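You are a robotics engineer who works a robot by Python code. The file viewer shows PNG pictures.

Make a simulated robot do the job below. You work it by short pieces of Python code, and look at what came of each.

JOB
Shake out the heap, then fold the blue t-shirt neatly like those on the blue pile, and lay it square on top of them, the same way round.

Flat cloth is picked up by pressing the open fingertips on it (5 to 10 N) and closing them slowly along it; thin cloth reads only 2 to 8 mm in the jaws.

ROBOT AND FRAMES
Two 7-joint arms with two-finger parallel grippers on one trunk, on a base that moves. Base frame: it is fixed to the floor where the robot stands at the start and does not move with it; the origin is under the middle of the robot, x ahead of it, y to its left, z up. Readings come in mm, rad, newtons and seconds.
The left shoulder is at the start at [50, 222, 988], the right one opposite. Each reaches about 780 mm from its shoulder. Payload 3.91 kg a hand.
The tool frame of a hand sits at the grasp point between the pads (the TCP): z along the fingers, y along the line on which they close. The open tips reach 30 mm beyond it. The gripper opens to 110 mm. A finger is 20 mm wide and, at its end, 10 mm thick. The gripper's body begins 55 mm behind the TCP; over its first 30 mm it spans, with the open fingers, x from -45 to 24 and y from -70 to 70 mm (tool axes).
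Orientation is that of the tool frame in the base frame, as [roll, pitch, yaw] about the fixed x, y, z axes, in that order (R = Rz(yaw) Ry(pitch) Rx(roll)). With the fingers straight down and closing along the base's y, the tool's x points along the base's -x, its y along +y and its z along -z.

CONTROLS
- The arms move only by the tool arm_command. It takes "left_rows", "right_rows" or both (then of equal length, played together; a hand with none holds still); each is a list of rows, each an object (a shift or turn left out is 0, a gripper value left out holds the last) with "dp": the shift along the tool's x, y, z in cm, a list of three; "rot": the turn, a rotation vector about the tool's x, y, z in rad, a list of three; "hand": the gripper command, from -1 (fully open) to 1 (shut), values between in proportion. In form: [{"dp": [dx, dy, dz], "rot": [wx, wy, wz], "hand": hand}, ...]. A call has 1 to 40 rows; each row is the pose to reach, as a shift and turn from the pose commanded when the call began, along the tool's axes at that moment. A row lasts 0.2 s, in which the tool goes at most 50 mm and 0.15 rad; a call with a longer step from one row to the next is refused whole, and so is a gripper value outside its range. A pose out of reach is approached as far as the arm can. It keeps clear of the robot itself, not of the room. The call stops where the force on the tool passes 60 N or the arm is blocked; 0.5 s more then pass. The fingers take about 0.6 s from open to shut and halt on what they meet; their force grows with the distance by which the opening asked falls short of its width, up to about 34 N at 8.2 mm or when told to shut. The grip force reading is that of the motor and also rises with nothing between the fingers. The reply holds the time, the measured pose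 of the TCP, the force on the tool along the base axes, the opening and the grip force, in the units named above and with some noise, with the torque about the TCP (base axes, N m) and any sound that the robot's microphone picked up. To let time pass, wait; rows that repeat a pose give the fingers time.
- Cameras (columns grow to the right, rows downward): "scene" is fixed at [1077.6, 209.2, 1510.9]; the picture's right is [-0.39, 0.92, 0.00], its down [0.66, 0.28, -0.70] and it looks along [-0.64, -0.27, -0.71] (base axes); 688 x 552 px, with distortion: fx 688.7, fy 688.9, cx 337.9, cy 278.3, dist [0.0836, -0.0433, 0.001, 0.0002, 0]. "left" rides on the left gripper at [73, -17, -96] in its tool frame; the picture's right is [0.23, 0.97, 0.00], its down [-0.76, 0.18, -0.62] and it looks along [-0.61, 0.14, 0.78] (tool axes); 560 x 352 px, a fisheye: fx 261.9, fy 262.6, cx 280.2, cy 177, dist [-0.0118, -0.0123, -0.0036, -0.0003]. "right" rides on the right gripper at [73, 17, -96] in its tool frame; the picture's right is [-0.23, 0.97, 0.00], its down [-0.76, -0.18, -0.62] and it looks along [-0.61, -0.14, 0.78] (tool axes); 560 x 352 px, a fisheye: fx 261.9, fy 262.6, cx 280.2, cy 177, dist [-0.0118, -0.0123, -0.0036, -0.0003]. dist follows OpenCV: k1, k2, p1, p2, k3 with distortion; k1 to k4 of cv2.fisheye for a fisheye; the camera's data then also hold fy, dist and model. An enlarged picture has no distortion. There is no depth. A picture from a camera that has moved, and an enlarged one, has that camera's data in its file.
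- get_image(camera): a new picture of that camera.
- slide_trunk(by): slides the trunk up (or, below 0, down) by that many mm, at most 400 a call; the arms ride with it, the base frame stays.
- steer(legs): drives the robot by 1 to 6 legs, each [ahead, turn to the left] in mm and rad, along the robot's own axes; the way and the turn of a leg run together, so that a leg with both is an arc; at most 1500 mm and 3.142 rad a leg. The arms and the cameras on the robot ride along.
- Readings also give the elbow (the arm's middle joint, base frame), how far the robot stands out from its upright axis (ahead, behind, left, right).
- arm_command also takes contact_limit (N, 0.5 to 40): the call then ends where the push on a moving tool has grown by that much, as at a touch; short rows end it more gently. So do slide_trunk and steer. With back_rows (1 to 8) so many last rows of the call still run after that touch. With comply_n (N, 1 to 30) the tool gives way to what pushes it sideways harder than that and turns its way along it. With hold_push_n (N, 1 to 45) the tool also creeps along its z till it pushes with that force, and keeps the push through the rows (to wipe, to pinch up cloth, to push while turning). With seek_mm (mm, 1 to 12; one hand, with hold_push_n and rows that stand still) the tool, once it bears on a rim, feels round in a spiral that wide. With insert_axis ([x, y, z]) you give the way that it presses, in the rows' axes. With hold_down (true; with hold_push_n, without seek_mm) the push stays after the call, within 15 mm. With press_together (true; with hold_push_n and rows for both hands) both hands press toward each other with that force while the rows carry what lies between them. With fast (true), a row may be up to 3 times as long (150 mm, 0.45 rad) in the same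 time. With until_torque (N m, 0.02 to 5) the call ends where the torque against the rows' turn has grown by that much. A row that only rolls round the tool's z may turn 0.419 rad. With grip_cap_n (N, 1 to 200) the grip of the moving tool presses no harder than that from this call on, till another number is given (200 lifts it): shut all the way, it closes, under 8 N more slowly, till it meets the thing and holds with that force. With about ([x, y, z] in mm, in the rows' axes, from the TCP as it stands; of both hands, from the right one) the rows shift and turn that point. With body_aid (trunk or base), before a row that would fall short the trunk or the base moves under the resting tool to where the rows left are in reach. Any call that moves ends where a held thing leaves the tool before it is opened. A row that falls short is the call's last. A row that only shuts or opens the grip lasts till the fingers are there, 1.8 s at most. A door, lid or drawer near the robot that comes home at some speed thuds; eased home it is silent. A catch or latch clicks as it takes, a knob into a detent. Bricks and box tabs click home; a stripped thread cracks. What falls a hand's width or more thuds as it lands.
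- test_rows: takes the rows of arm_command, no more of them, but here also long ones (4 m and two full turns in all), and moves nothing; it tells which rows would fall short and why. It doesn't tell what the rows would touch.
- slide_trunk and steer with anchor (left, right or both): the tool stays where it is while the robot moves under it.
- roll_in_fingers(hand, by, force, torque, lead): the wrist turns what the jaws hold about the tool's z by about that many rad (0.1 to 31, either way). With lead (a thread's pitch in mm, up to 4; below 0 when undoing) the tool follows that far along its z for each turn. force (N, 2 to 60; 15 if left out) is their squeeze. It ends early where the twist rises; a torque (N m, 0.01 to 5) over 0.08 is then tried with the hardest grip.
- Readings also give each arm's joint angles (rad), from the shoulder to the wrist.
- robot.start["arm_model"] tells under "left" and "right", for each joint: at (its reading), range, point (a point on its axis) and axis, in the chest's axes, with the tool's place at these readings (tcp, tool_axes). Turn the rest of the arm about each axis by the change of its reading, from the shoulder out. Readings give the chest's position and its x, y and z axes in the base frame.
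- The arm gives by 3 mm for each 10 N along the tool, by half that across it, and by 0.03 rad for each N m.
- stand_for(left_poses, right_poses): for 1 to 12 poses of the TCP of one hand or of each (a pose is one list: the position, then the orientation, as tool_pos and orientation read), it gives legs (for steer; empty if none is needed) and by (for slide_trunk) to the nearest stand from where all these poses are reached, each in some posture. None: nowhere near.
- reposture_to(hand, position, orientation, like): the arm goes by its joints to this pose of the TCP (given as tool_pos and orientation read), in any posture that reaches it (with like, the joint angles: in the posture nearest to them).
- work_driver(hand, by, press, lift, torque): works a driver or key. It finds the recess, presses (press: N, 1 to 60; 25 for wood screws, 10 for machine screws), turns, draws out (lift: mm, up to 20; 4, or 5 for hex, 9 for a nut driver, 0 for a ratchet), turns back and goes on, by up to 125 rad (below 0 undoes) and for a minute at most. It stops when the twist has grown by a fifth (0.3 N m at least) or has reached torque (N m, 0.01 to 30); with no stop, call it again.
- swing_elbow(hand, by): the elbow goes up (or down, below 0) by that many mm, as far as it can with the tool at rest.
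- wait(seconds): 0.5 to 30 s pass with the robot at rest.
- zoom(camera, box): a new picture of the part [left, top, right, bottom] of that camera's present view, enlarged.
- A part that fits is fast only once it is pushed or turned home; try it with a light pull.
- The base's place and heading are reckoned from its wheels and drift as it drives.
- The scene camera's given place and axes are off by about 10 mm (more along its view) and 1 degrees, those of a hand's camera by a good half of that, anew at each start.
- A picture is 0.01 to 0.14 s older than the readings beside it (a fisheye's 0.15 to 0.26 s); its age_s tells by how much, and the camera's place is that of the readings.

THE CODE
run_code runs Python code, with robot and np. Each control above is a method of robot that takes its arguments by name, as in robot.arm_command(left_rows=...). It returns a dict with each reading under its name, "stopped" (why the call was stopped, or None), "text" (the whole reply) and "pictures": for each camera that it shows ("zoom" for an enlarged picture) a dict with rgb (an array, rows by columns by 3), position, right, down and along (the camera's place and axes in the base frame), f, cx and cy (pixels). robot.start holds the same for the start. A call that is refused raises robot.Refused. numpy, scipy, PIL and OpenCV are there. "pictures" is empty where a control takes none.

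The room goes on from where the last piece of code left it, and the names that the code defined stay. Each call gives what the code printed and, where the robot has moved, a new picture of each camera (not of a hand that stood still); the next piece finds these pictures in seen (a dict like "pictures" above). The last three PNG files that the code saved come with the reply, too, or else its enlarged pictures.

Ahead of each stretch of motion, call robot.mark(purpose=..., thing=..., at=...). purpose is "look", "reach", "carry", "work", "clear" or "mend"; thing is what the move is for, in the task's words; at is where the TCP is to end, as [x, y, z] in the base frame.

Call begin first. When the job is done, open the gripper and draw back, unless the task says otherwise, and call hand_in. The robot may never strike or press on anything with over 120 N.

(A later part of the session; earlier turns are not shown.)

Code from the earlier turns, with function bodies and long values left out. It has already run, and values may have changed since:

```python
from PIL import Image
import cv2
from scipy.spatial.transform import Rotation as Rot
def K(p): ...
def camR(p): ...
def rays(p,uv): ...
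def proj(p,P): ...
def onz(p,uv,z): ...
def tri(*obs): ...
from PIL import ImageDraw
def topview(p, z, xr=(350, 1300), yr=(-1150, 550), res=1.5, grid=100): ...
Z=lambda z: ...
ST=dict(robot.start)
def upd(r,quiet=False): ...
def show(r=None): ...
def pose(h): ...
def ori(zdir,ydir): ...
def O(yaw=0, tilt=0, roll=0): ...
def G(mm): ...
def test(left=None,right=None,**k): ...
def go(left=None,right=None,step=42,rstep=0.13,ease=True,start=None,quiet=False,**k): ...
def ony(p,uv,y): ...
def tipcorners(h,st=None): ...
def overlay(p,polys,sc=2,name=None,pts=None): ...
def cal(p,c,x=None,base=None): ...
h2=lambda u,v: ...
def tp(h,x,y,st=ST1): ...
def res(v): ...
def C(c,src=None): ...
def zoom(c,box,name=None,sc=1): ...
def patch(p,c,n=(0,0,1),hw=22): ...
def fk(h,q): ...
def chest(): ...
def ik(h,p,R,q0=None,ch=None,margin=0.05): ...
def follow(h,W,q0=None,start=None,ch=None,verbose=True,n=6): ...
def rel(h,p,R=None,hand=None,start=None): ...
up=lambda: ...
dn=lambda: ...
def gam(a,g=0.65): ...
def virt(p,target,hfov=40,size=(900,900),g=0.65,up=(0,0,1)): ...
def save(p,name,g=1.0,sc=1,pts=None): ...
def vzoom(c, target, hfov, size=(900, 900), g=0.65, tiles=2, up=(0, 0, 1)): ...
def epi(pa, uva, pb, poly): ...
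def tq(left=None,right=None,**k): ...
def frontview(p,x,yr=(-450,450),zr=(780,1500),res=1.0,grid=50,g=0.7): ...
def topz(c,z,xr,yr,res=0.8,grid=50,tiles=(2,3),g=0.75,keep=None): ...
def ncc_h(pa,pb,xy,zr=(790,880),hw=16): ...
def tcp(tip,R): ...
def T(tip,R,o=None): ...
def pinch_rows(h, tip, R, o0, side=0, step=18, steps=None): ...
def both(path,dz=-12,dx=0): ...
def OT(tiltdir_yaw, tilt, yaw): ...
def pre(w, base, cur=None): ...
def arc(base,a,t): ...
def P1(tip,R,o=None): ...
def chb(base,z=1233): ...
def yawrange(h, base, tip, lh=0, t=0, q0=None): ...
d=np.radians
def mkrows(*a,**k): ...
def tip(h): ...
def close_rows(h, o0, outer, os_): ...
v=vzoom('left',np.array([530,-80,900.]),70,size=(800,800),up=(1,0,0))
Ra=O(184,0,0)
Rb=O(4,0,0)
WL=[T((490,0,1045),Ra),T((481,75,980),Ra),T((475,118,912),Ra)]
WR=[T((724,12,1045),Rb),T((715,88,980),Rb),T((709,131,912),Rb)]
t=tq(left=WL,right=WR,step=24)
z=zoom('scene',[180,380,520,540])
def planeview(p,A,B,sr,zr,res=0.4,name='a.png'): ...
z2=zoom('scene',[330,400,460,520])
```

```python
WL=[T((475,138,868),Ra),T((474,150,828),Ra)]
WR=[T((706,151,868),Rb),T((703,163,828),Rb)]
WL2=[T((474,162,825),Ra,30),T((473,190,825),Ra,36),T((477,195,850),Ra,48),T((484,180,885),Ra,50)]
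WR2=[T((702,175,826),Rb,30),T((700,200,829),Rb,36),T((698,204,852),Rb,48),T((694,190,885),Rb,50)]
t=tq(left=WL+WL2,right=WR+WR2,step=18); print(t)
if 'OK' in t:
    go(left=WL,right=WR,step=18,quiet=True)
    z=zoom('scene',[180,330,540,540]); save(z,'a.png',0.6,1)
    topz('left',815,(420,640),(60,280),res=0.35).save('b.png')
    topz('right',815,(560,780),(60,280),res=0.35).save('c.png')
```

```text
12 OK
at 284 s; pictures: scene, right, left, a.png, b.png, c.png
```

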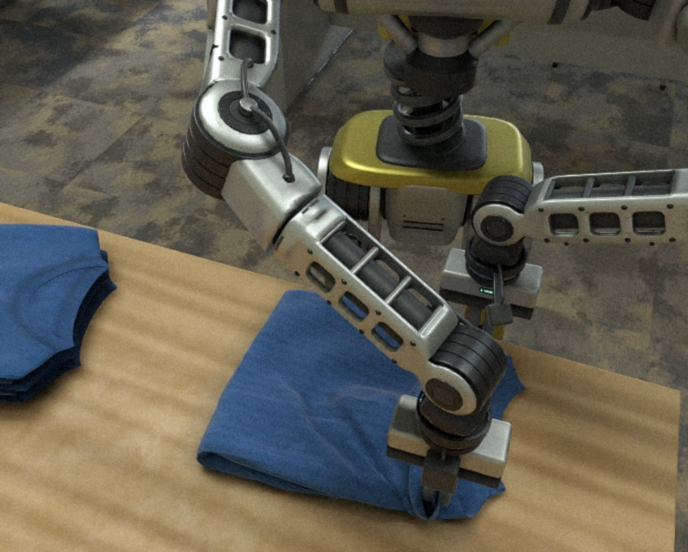

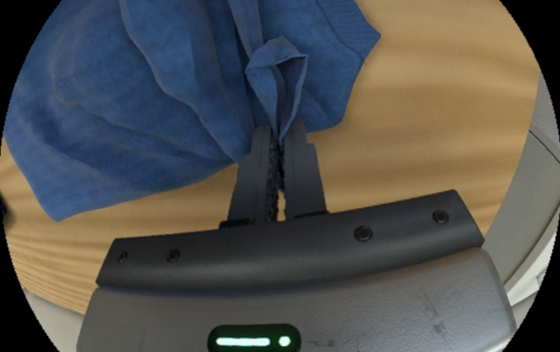

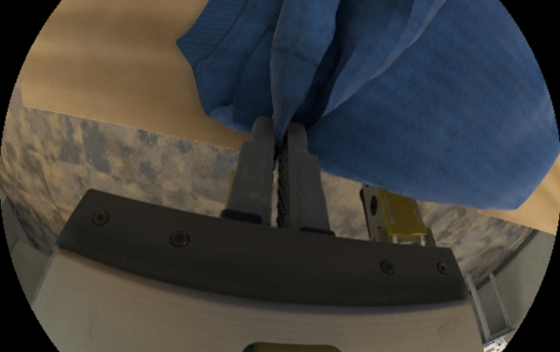

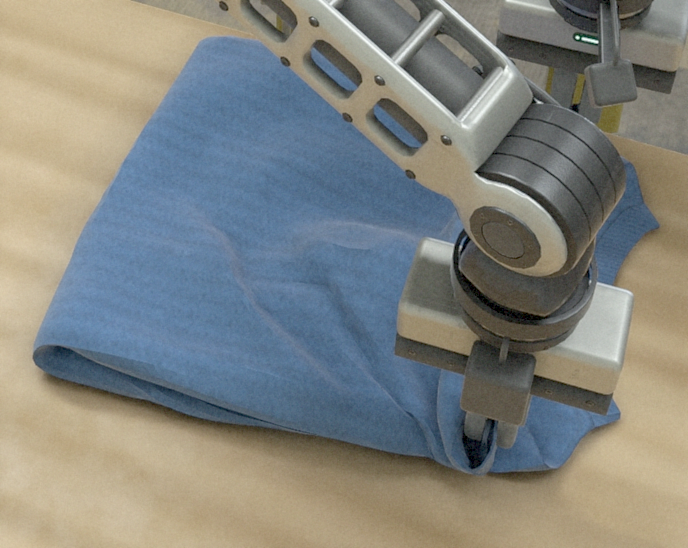

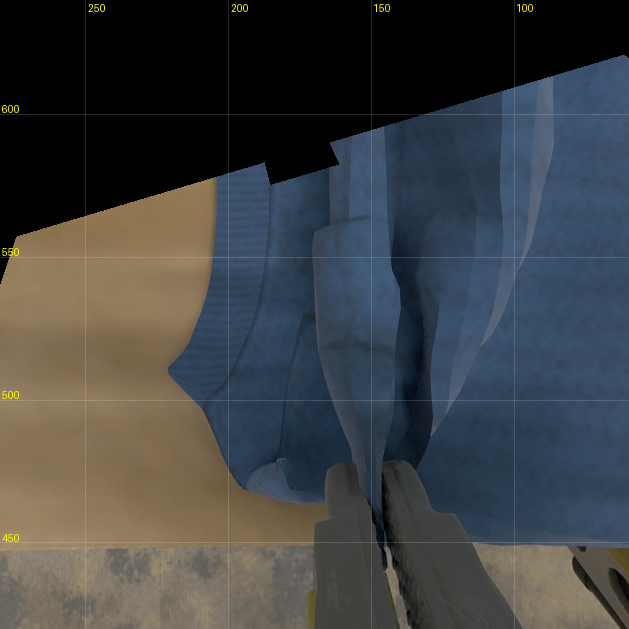

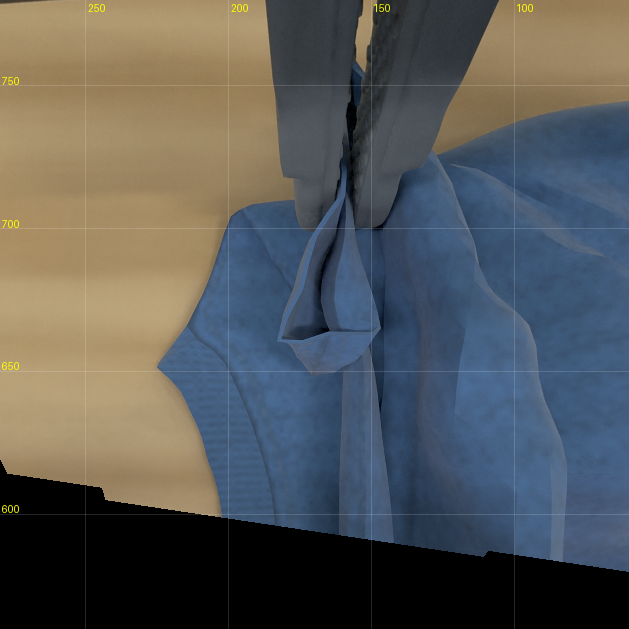

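```python
v=vzoom('right',np.array([660,120,830.]),85,size=(900,800),up=(1,0,0)); save(v,'a.png',1.0,1)
v2=vzoom('left',np.array([520,110,830.]),85,size=(900,800),up=(1,0,0)); save(v2,'b.png',1.0,1)
z=zoom('scene',[330,340,480,530]); save(z,'c.png',0.6,2)
```

```text
at 284 s; pictures: a.png, b.png, c.png
```

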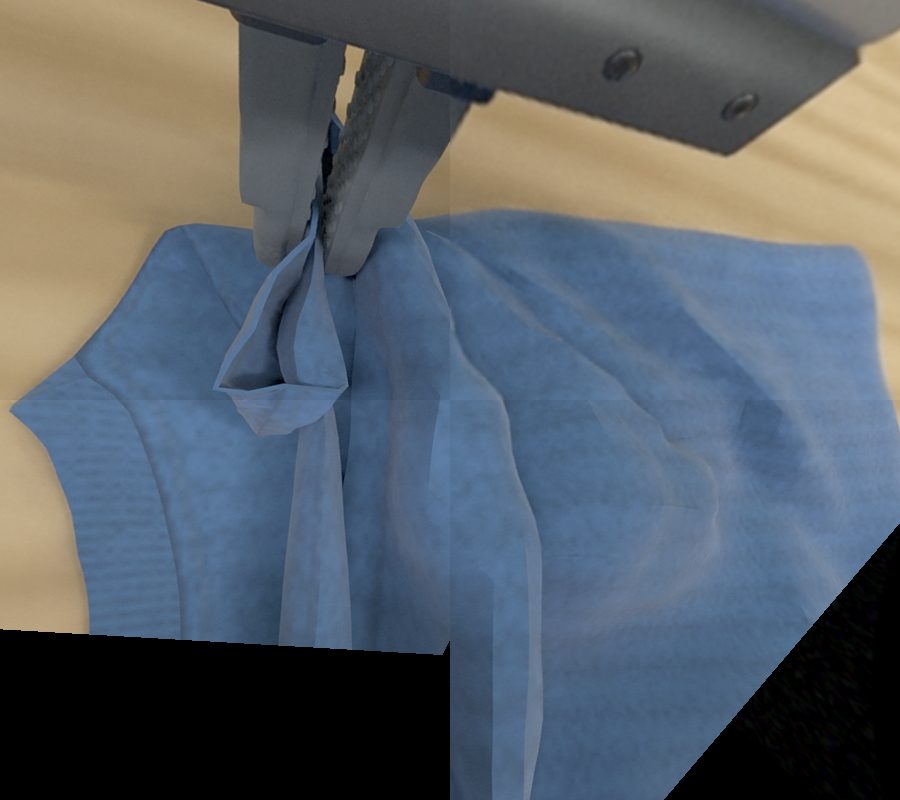

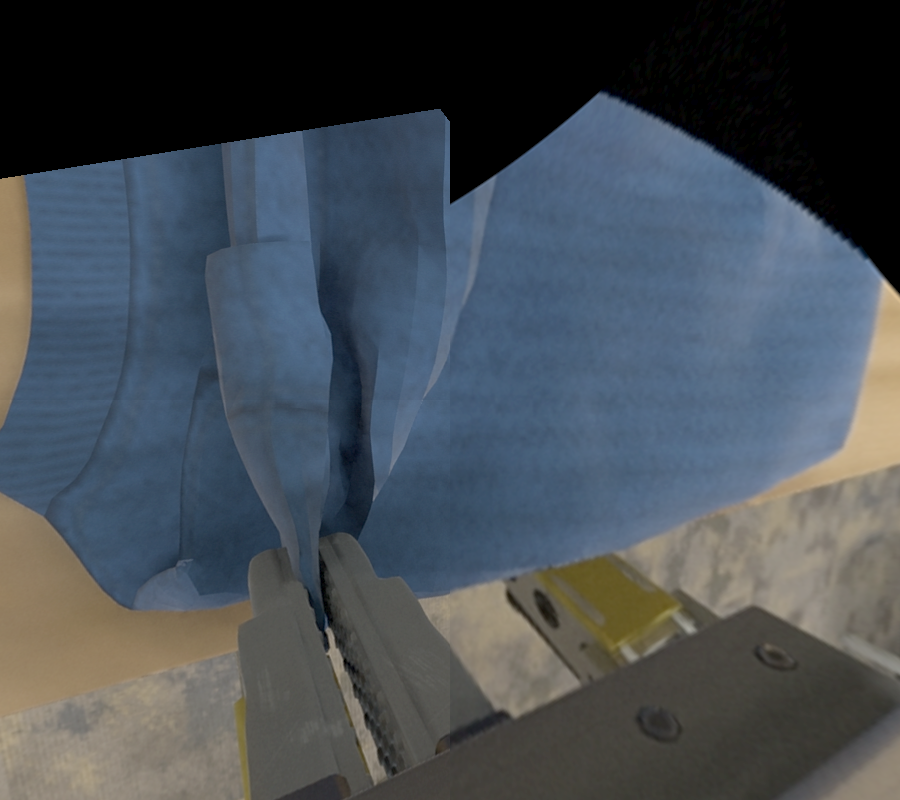

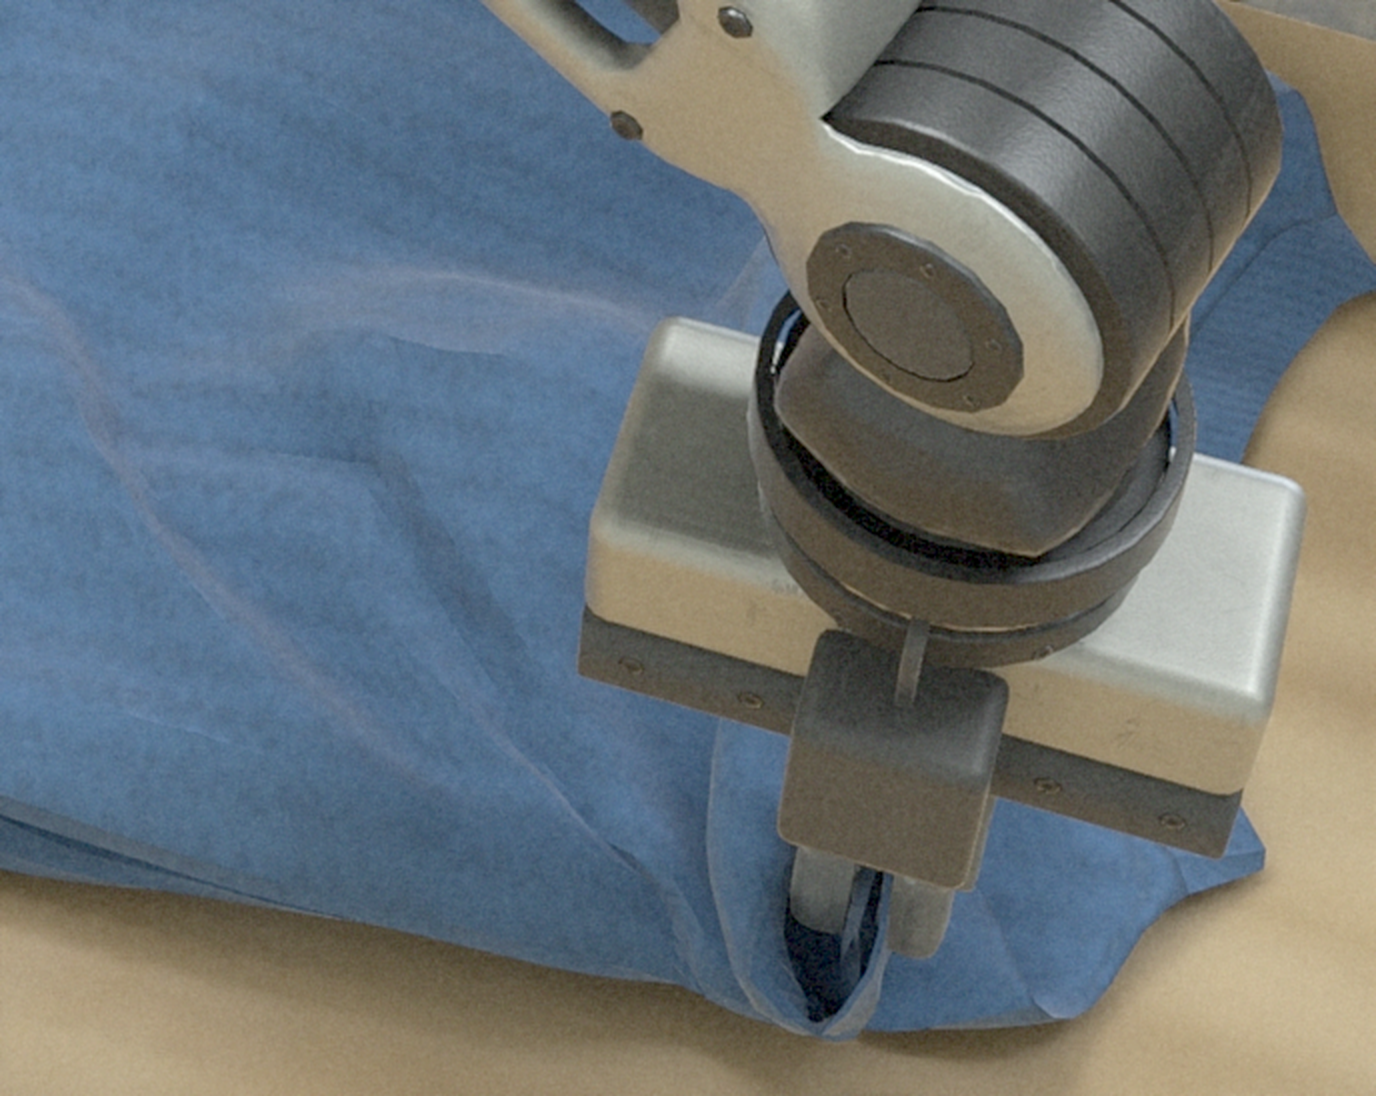

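```python
WL2=[T((474,162,826),Ra,28),T((472,196,826),Ra,30),T((474,203,850),Ra,44),T((480,190,900),Ra,50)]
WR2=[T((703,174,826),Rb,28),T((704,203,827),Rb,30),T((700,207,852),Rb,44),T((696,195,900),Rb,50)]
t=tq(left=WL2,right=WR2,step=14); print(t)
if 'OK' in t:
    robot.mark(purpose='work',thing='blue t-shirt',at=[480,190,930])
    go(left=WL2,right=WR2,step=14,quiet=True)
    z=zoom('scene',[180,330,540,540]); save(z,'a.png',0.6,1)
    topz('left',815,(420,660),(20,280),res=0.35).save('b.png')
    topz('right',815,(540,780),(20,280),res=0.35).save('c.png')
```

```text
10 OK
at 287 s; pictures: scene, right, left, a.png, b.png, c.png
```

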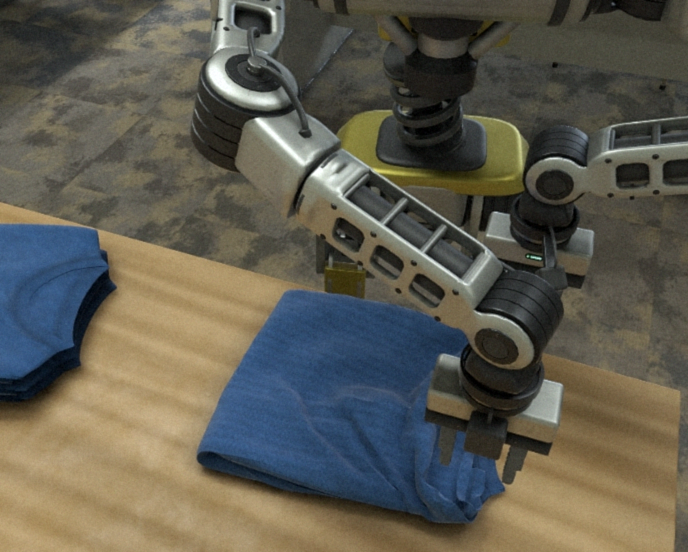

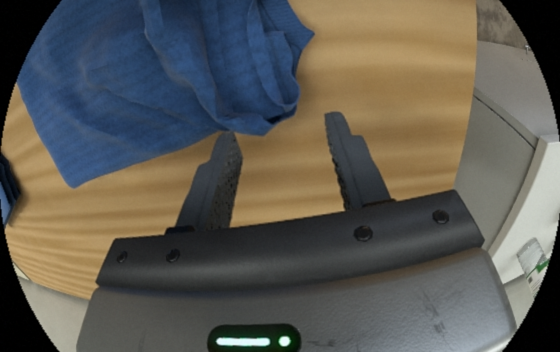

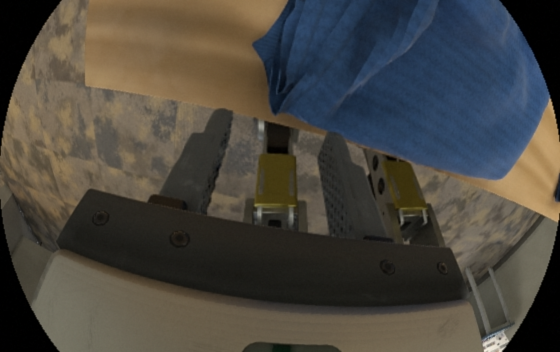

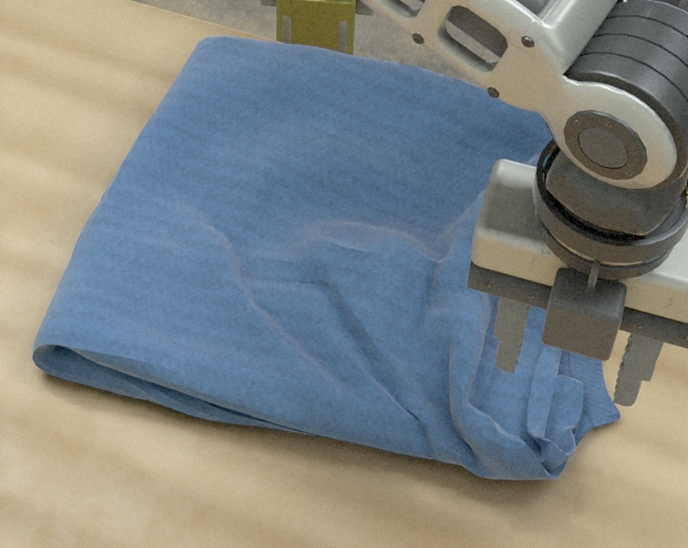

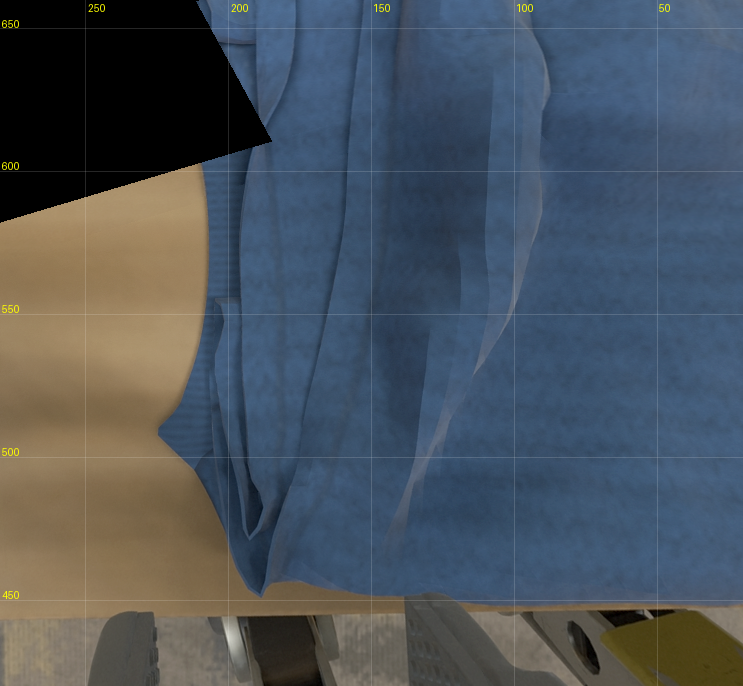

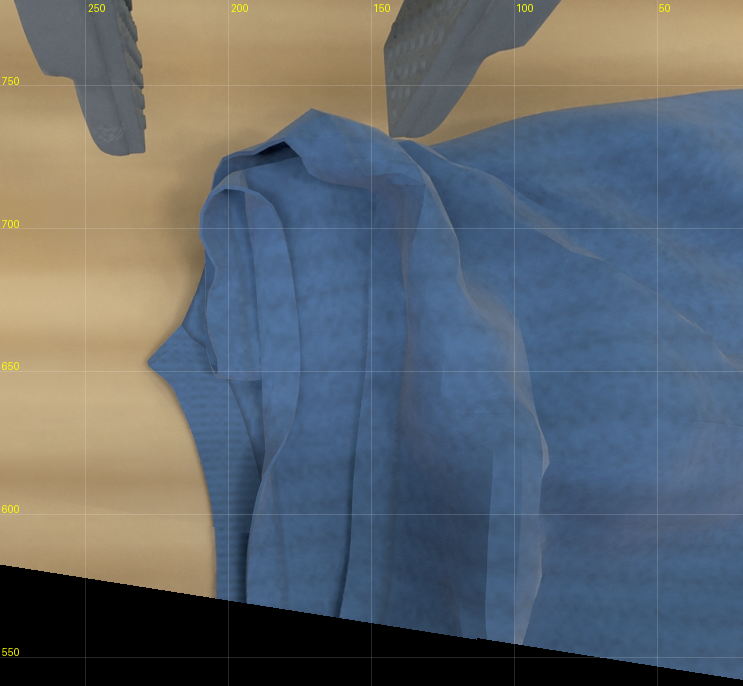

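```python
M=np.array([632.5,-380.5]); hu=-72.5; U=np.array([np.cos(d(hu)),np.sin(d(hu))]); V=np.array([-U[1],U[0]])
def PP(s,t,z): return np.r_[M+s*U+t*V,z]
cur=ST['robot x, y, heading']
def pair(c,ang,z,half=104,lh=0,tl=0,tr=None):
    # hands on a line (left -> right) of direction ang, about centre c
    e=np.array([np.cos(d(ang)),np.sin(d(ang))]); c=np.array(c,float); tr=tl if tr is None else tr
    return T(np.r_[c-half*e,z],OT(lh,tl,180+ang)),T(np.r_[c+half*e,z],OT(lh,tr,ang))
def robotpt(base,a,b): return np.array(base[:2])+Rot.from_euler('z',base[2]).apply([a,b,0])[:2]
def trystand(B,ltd=(20,20),lend=(30,20)):
    hd=np.degrees(cur[2]); W=[pair((590,60),4,1100),pair(robotpt(cur,380,-30),hd-50,1190),pair(robotpt(cur,400,0),hd-90,1190)]
    for (s,z,l) in ((290,1190,ltd),(290,1140,ltd),(170,1075,np.add(ltd,lend)/2),(60,950,lend),(23,875,lend),(-25,900,lend)):
        a,b=pair(M+s*U,hu-90,z,104,hu,l[0],l[1]); W.append((pre(a,B),pre(b,B)))
    return tq(left=[w[0] for w in W],right=[w[1] for w in W])
for B in ((240,-300,-45),(240,-350,-40),(240,-400,-30),(240,-400,-45),(250,-450,-20),(250,-450,-35),(250,-500,-10),(250,-500,-25)):
    print(B,trystand((B[0],B[1],d(B[2]))))
```

```text
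(240, -300, -45) 37 OK
(240, -350, -40) 36 right hand would fall short: row 36 (row 36: the arm would meet the robot's body; short by 20.0 mm and 0.0 rad; no clear posture reaches the last pose from here; it does 
(240, -400, -30) 37 right hand would fall short: row 36, 37 (row 36: the arm would meet the robot's body; short by 8.0 mm and 0.0 rad; no clear posture reaches the last pose from here; it do
(240, -400, -45) 36 right hand would fall short: row 31, 32, 33, 34, 35, 36 (row 31: joint 2 at its end (1 is at the shoulder); short by 3.0 mm and 0.0 rad; no clear posture reaches the last
(250, -450, -20) 38 right hand would fall short: row 37, 38 (row 37: the arm would meet the robot's body; short by 12.0 mm and 0.0 rad; no clear posture reaches the last pose from here; with
(250, -450, -35) 36 right hand would fall short: row 32, 33, 34, 35, 36 (row 32: joint 2, 6 at its end (1 is at the shoulder); short by 31.0 mm and 0.0 rad; no clear posture reaches the last
(250, -500, -10) 39 right hand would fall short: row 38, 39 (row 38: the arm would meet the robot's body; short by 18.0 mm and 0.0 rad; no clear posture reaches the last pose from here; with
(250, -500, -25) 37 right hand would fall short: row 33, 34, 35, 36, 37 (row 33: joint 2, 6 at its end (1 is at the shoulder); short by 37.0 mm and 0.0 rad; no clear posture reaches the last
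at 287 s; pictures: scene
```

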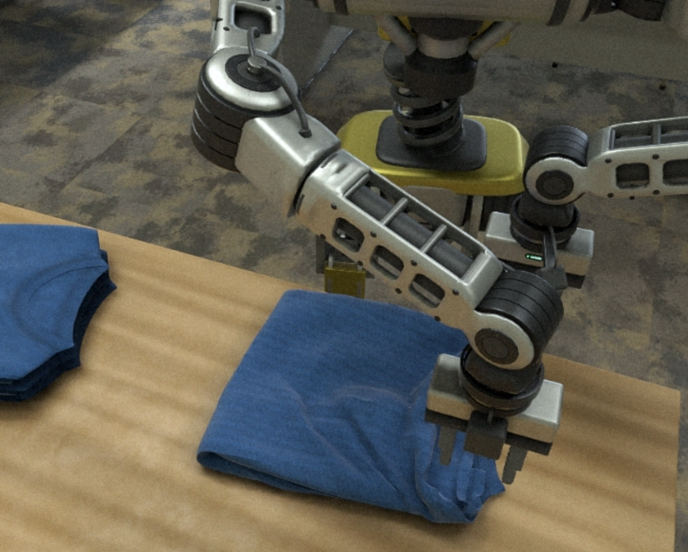

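```python
AX=4.0; EY=np.array([-np.sin(d(AX)),np.cos(d(AX)),0])
def plough(h,pin,o,th):
    # inner finger's lower edge at pin, opening o, fingers leaning th toward the fold
    R=OT(AX-90,th,AX+(180 if h=='left' else 0)); c=np.array(pin,float)+o/2*(np.cos(d(th))*EY-[0,0,np.sin(d(th))])
    return T(c,R,o)
for dz in (0,40,70):
    up=np.array([0,0,dz])
    def sh(w): return (w[0]+up,)+w[1:]
    a=[sh(plough('left',(485,y,z_),o,th)) for (y,z_,o,th) in ((125,840,95,5),(125,814,95,5),(160,813,54,7),(160,807.5,54,7.5),(160,807.5,30,13),(160,807.5,12,20))]
    b=[sh(plough('right',(691,y,z_),o,th)) for (y,z_,o,th) in ((110,840,105,5),(110,814,105,5),(160,813,54,7),(160,807.5,54,7.5),(160,807.5,30,13),(160,807.5,12,20))]
    print(dz,tq(left=a,right=b,step=15))
vl=vzoom('left',np.array([590,150,820.]),60,size=(800,700),up=(1,0,0)); save(vl,'a.png',1.0,1)
vr=vzoom('right',np.array([620,150,820.]),70,size=(800,700),up=(1,0,0)); save(vr,'b.png',1.0,1)
zs=zoom('scene',[380,400,520,540]); save(zs,'c.png',0.6,1)
```

```text
0 12 right hand would fall short: row 12 (row 12: joint 2 at its end (1 is at the shoulder); short by 4.0 mm and 0.087 rad; the last pose is in reach with the trunk moved by -
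40 10 OK
70 9 OK
at 287 s; pictures: scene, a.png, b.png, c.png
```

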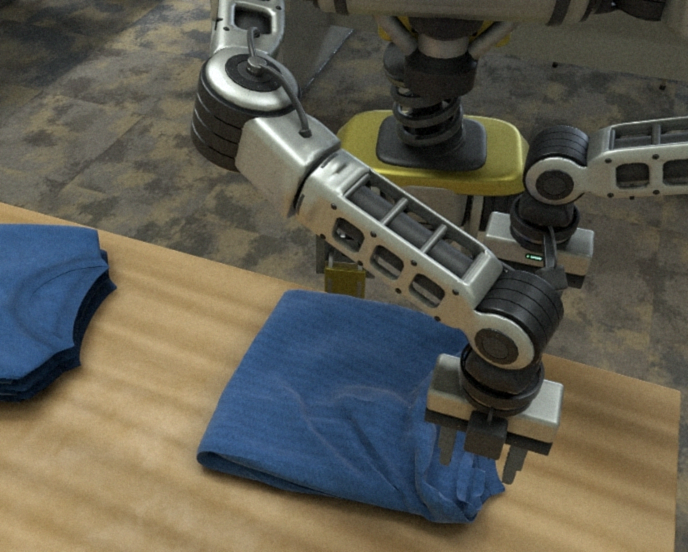

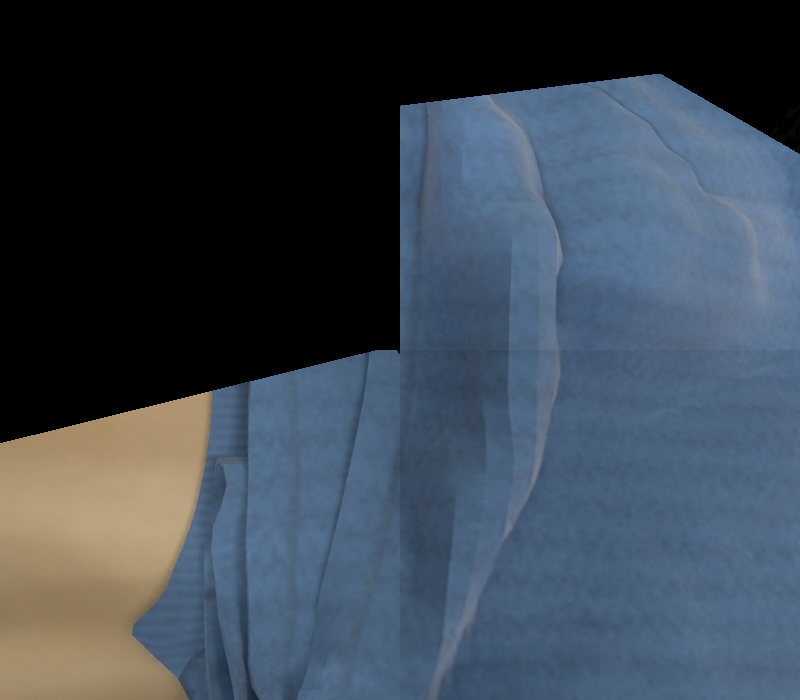

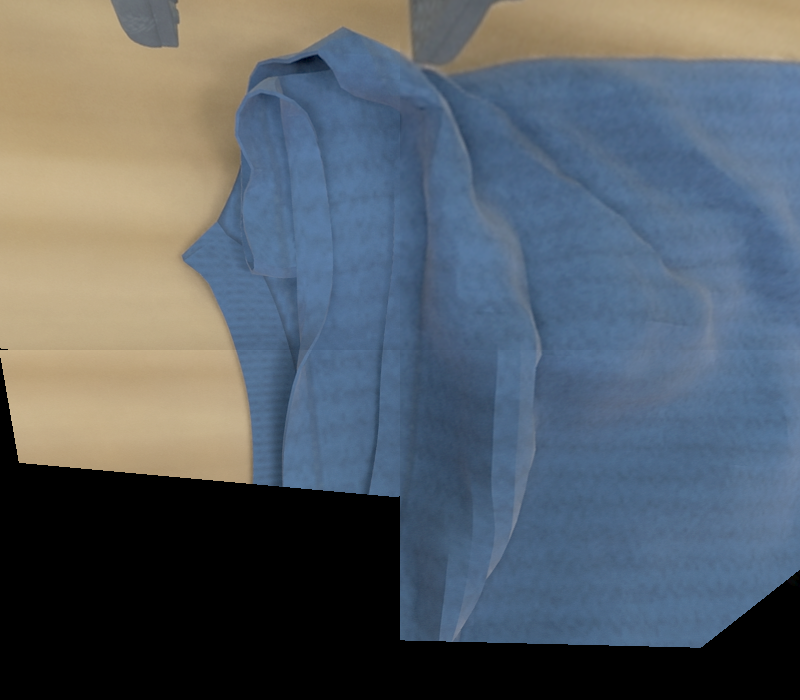

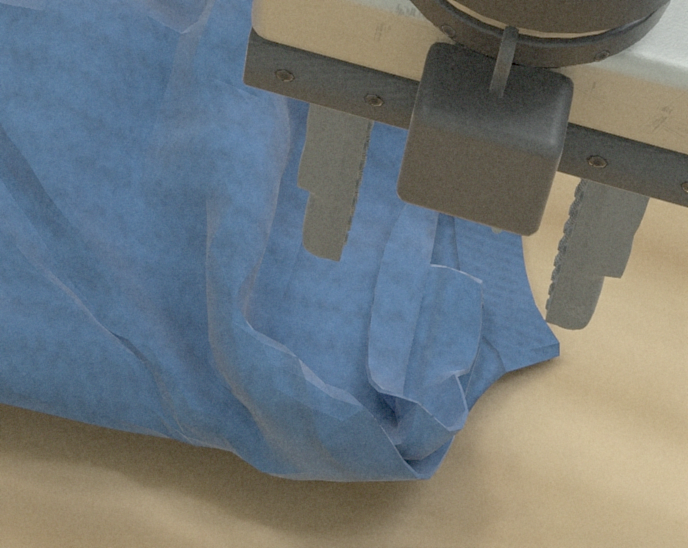

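```python
print('neck',tri((vr,(183,258)),(zs,(559,352))))
print('flap corner',tri((vr,(253,273)),(zs,(483,283))))
print('front hem peak',epi(vr,(345,27),zs,[(247,322),(300,356),(360,405),(415,475)]))
print('front hem bend',epi(vr,(400,112),zs,[(280,150),(262,260),(247,322),(300,356)]))
print('back curl',epi(vr,(322,130),zs,[(400,210),(372,300),(372,380),(400,400)]))
print('ridge L/R',epi(vl,(562,260),vr,[(480,210),(520,255),(540,355),(535,480)]), epi(vl,(558,380),vr,[(520,255),(540,355),(535,480),(490,578)]))
print('front hem mid',epi(vl,(368,360),vr,[(392,260),(383,380),(372,495)]))
```

```text
neck (array([655.1, 228.9, 797.7]), [1.0, 1.0])
flap corner (array([648.7, 203.2, 809.1]), [0.8, 0.8])
front hem peak (array([720. , 176.7, 854.4]), 0.1, array([346., 393.]))
front hem bend (array([703.1, 154.3, 836.7]), 0.1, array([276., 341.]))
back curl (array([697.1, 180.6, 828.9]), 0.1, array([372., 369.]))
ridge L/R (array([619.4, 100.1, 836.3]), 0.1, array([539., 352.])) (array([605.7,  16.4, 682. ]), 0.0, array([539., 368.]))
front hem mid (array([578.8, 169.7, 860.2]), 0.5, array([373., 487.]))
at 287 s; pictures: none, as the robot has not moved
```

```python
a=[plough('left',(486,122,890),94,5)]; b=[plough('right',(699,108,890),108,5)]
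print(tq(left=a,right=b,step=20))
robot.mark(purpose='reach',thing='blue t-shirt',at=[484,165,838])
go(left=a,right=b,step=20,quiet=True)
r=upd(robot.slide_trunk(by=-50),True); print(r['stopped'],ST['chest position'],tip('left'),tip('right'))
a=[plough('left',(486,122,815),94,5),plough('left',(484,160,814),56,7)]
b=[plough('right',(699,108,816),108,5),plough('right',(694,161,814),56,7)]
t=tq(left=a,right=b,step=6); print(t)
if 'OK' in t:
    go(left=a[:1],right=b[:1],step=14,quiet=True)
    go(left=a[1:],right=b[1:],step=5)
    topz('left',810,(430,600),(60,260),res=0.28).save('a.png')
    topz('right',810,(600,770),(60,260),res=0.28).save('b.png')
    zs=zoom('scene',[360,400,520,545]); save(zs,'c.png',0.6,1)
```

```text
3 OK
None [251.3, 5.7, 1183.2] [483.23  168.388 836.623] [695.246 161.507 836.405]
11 OK
t 292.5 stopped: None
  left [481.7, 191.5, 840.1] [3.021, -0.007, 0.068] F [-0.8, -1.2, 0.6] open 54.4 g 0.1 q [1.422, 0.749, -2.068, 2.279, -2.063, 1.086, 1.468] el [417.0, 473.0, 1140.0]
  right [692.5, 192.4, 839.9] [-3.014, -0.007, -3.07] F [0.8, -0.7, 0.3] open 56.2 g 0.1 q [1.405, -0.255, -1.969, 0.792, -1.471, 1.326, -1.901] el [601.0, -39.0, 1129.0]
  base [248.9, 3.7, 0.244] chest [251.3, 5.8, 1183.3]
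   left joints allow a turn about the tool's z of [4.712, -1.745]
   right joints allow a turn about the tool's z of [4.887, -1.047]
at 293 s; pictures: scene, right, left, a.png, b.png, c.png
```

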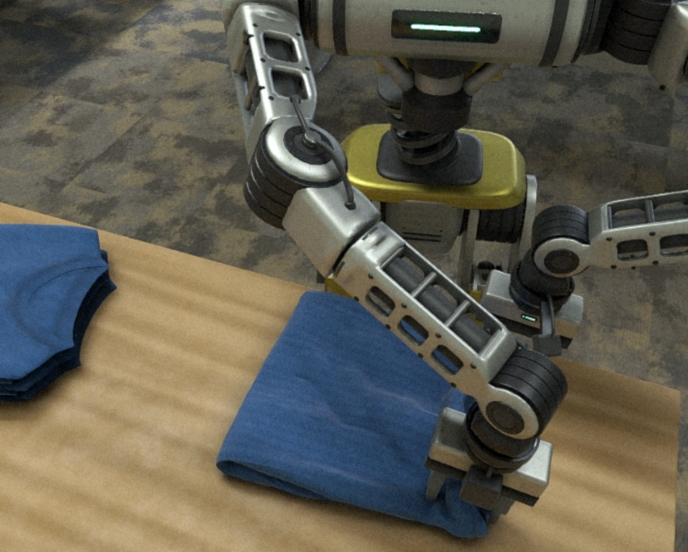

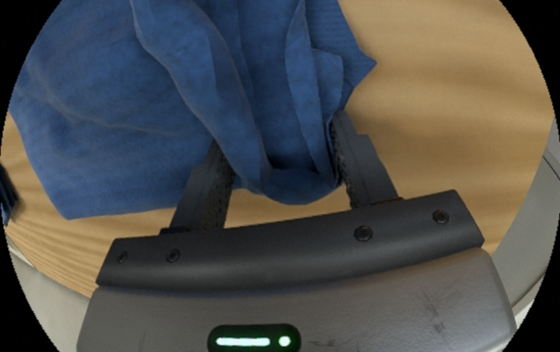

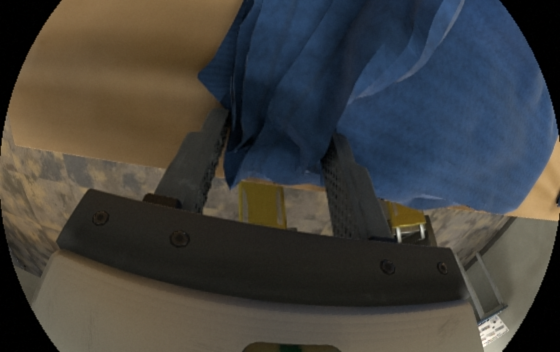

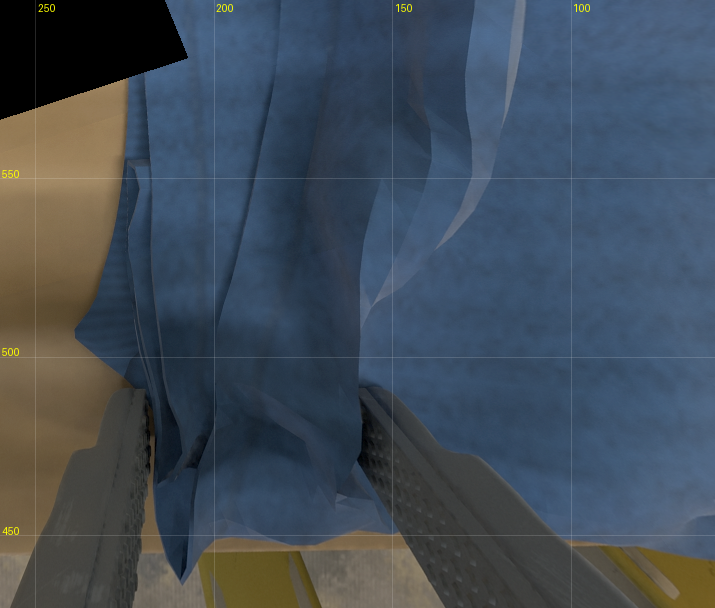

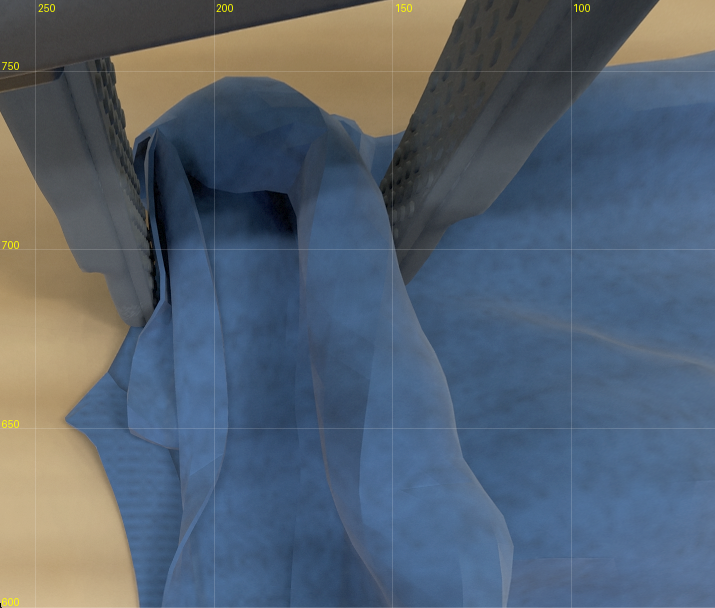

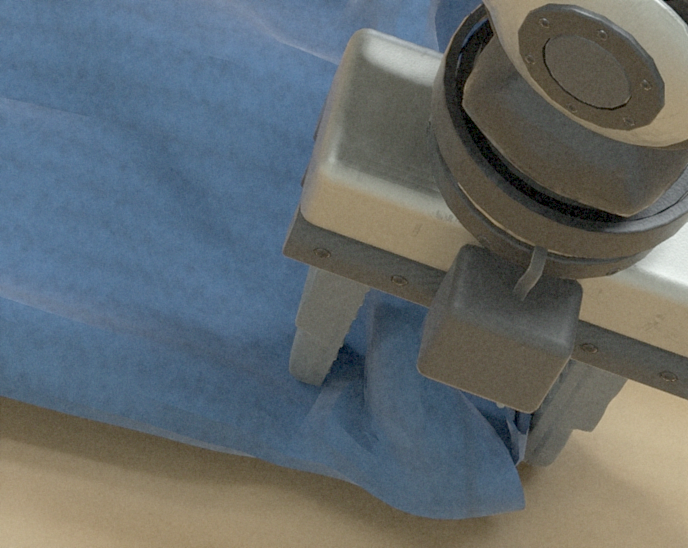

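```python
a=[plough('left',(486,128,814),88,5.5),plough('left',(486,128,850),88,5.5),plough('left',(484,160,872),56,7)]
b=[plough('right',(697,126,814),90,5.5),plough('right',(697,126,858),90,5.5),plough('right',(697,160,878),56,7)]
t=tq(left=a,right=b,step=6); print(t)
if 'OK' in t:
    robot.mark(purpose='mend',thing='blue t-shirt',at=[484,190,898])
    go(left=a[:1],right=b[:1],step=5,quiet=True)
    go(left=a[1:],right=b[1:],step=16)
    topz('left',806,(430,600),(60,260),res=0.28).save('a.png')
    topz('right',806,(600,770),(60,260),res=0.28).save('b.png')
    topz('scene',806,(400,850),(-250,300),res=0.6).save('c.png')
```

```text
17 OK
t 295.6 stopped: None
  left [481.5, 191.1, 898.5] [3.025, 0.003, 0.072] F [-1.0, -0.5, 0.7] open 56.2 g 0.1 q [1.557, 0.787, -1.979, 2.379, -1.871, 1.18, 1.454] el [412.0, 480.0, 1172.0]
  right [694.8, 191.0, 904.9] [-3.021, 0.002, -3.077] F [2.0, -2.0, -1.6] open 56.2 g 0.0 q [1.546, -0.188, -1.904, 0.944, -1.428, 1.408, -1.838] el [616.0, -53.9, 1169.0]
  base [248.9, 3.7, 0.244] chest [251.4, 5.8, 1182.9]
   left joints allow a turn about the tool's z of [4.538, -1.571]
   right joints allow a turn about the tool's z of [4.887, -1.047]
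at 296 s; pictures: scene, right, left, a.png, b.png, c.png
```

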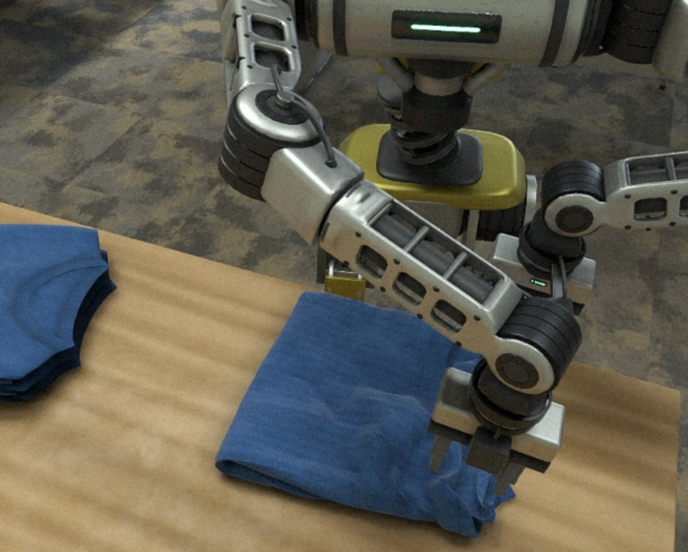

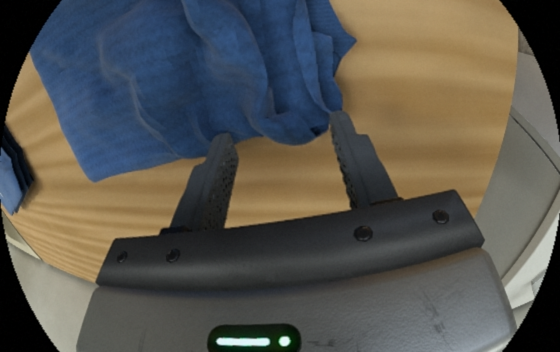

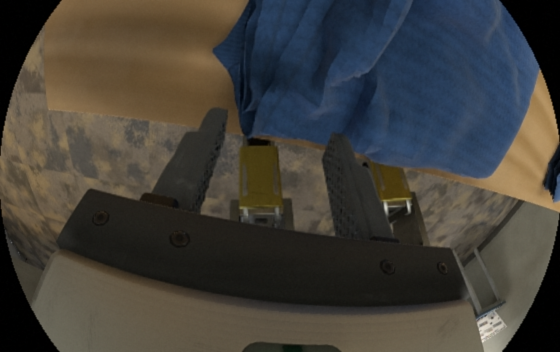

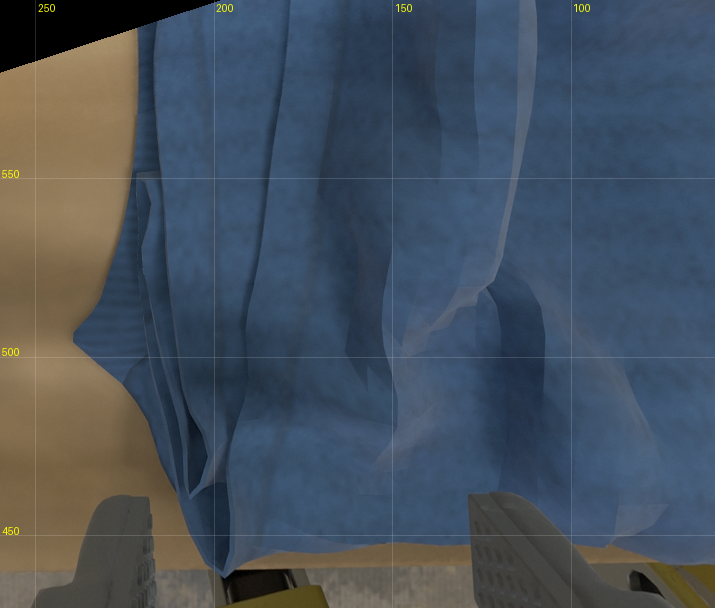

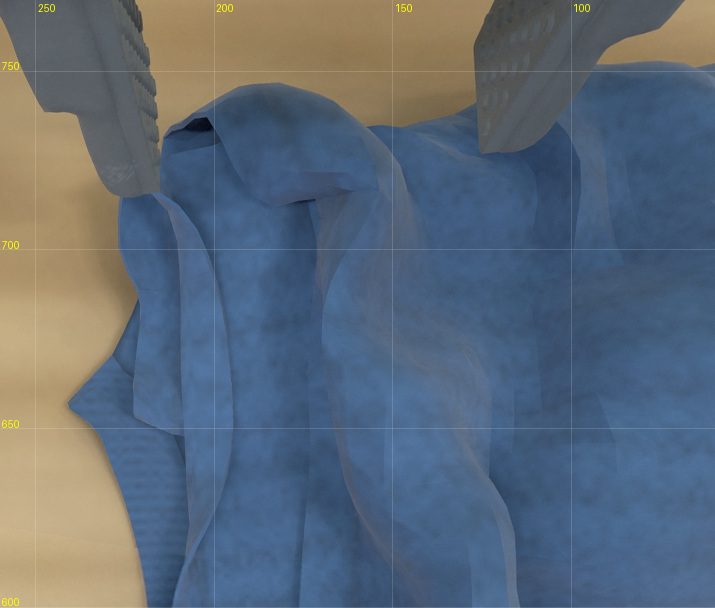

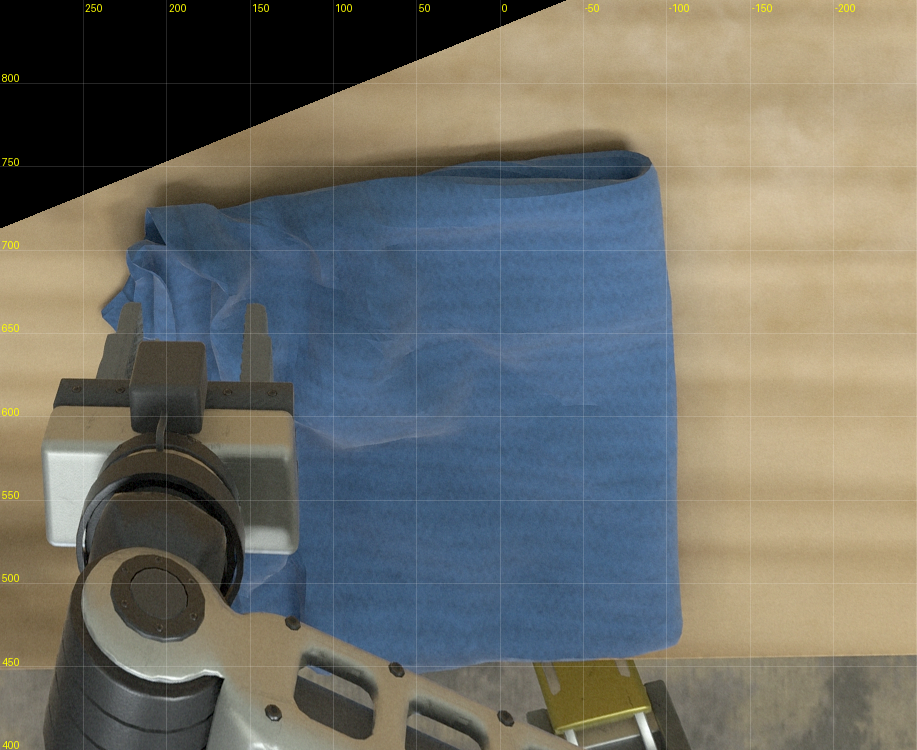

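```python
pl=np.array([483,176,809.]); pr=np.array([698,171,809.5]); ol,orr=52,58
def th_of(o): return float(min(21,np.degrees(np.arcsin(min(1,9.0/(o+6))))))
seq=lambda h,p,o0:[plough(h,p+[0,0,14],o0,th_of(o0)),plough(h,p-[0,0,3],o0,th_of(o0))]+[plough(h,p-[0,0,2],o,th_of(o)) for o in (40,30,20,12)]
t=tq(left=seq('left',pl,ol),right=seq('right',pr,orr),step=15); print(t,th_of(ol),th_of(orr))
if 'OK' in t:
    robot.mark(purpose='reach',thing='blue t-shirt',at=[483,190,834])
    go(left=[plough('left',pl+[0,3,35],ol,th_of(ol)),plough('left',pl+[0,0,9],ol,th_of(ol))],right=[plough('right',pr+[0,3,35],orr,th_of(orr)),plough('right',pr+[0,0,9],orr,th_of(orr))],step=16,quiet=True)
    print(ST['left_wrist_force'],ST['right_wrist_force'])
    go(left=[plough('left',pl-[0,0,5],ol,th_of(ol))],right=[plough('right',pr-[0,0,5],orr,th_of(orr))],step=2.5,ease=False,contact_limit=5)
    def lows(h):
        p,R=pose(h); o=ST[h+'_opening']; e=R.apply([0,1,0]); e=e*np.sign(e[1]); c=tip(h)
        return (c+e*(o/2+6)).round(1),(c-e*o/2).round(1)
    print(lows('left'),lows('right'))
    v=vzoom('left',tip('left'),60,size=(800,650),up=(-1,0,0)); save(v,'a.png',1.0,1)
    v=vzoom('right',tip('right'),60,size=(800,650),up=(1,0,0)); save(v,'b.png',1.0,1)
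```

```text
8 right hand would fall short: row 7, 8 (row 7: joint 2 at its end (1 is at the shoulder); short by 2.0 mm and 0.052 rad; the last pose is in reach with the trunk moved by  8.926795821047016 8.084013907099305
at 296 s; pictures: scene
```

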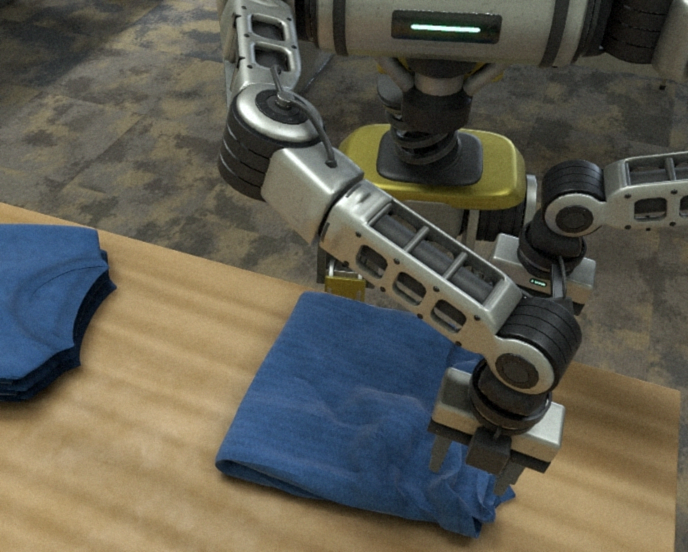

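```python
up=np.array([0,0,45.])
t=tq(left=[(w[0]+up,)+w[1:] for w in seq('left',pl,ol)],right=[(w[0]+up,)+w[1:] for w in seq('right',pr,orr)],step=15); print(t)
def lows(h):
    p,R=pose(h); o=ST[h+'_opening']; e=R.apply([0,1,0]); e=e*np.sign(e[1]); c=tip(h)
    return (c+e*(o/2+6)).round(1),(c-e*o/2).round(1)
if 'OK' in t:
    robot.mark(purpose='reach',thing='blue t-shirt',at=[483,190,834])
    go(left=[plough('left',pl+[0,1,57],ol,th_of(ol))],right=[plough('right',pr+[0,1,57],orr,th_of(orr))],step=16,quiet=True)
    r=upd(robot.slide_trunk(by=-45),True); print(r['stopped'],ST['chest position'],lows('left'),lows('right'))
    print(ST['left_wrist_force'],ST['right_wrist_force'])
    go(left=[plough('left',pl-[0,0,5],ol,th_of(ol))],right=[plough('right',pr-[0,0,5],orr,th_of(orr))],step=2.5,ease=False,contact_limit=5)
    print(lows('left'),lows('right'))
    v=vzoom('left',tip('left'),60,size=(800,650),up=(-1,0,0)); save(v,'a.png',1.0,1)
    v=vzoom('right',tip('right'),60,size=(800,650),up=(1,0,0)); save(v,'b.png',1.0,1)
```

```text
6 OK
None [251.5, 5.9, 1141.0] (array([479. , 235.1, 811.6]), array([483. , 176.7, 820.6])) (array([693.1, 234.5, 811.3]), array([697.5, 173. , 819.6]))
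[-0.8, -0.4, 0.6] [0.2, 1.0, 1.1]
t 300.0 stopped: stopped in row 7 (left hand): the force on the tool changed by as much as was asked; the commanded pose now lies on the row's line, as far along as the tool got
  left [481.0, 206.4, 835.7] [2.986, -0.005, 0.068] F [-1.2, 0.7, 3.6] open 53.3 g 0.0 q [1.51, 0.867, -2.023, 2.354, -1.937, 1.101, 1.367] el [390.0, 493.0, 1120.0]
  right [695.7, 204.1, 835.8] [-2.995, 0.0, -3.07] F [2.7, -0.6, 4.6] open 56.2 g 0.5 q [1.47, -0.295, -1.941, 0.75, -1.436, 1.407, -1.915] el [597.0, -27.0, 1106.0]
  base [248.9, 3.7, 0.244] chest [251.2, 5.7, 1141.4]
   left joints allow a turn about the tool's z of [4.538, -1.745]
   right joints allow a turn about the tool's z of [4.887, -1.047]
   stopped in row 7 (left hand) the force on the tool changed by as much as was asked; the commanded pose now lies on the row's line, as far along as the tool got
(array([479.3, 234. , 801. ]), array([483.2, 175.5, 810.2])) (array([693.6, 233.4, 801.1]), array([698. , 172. , 810.2]))
at 300 s; pictures: scene, right, left, a.png, b.png
```

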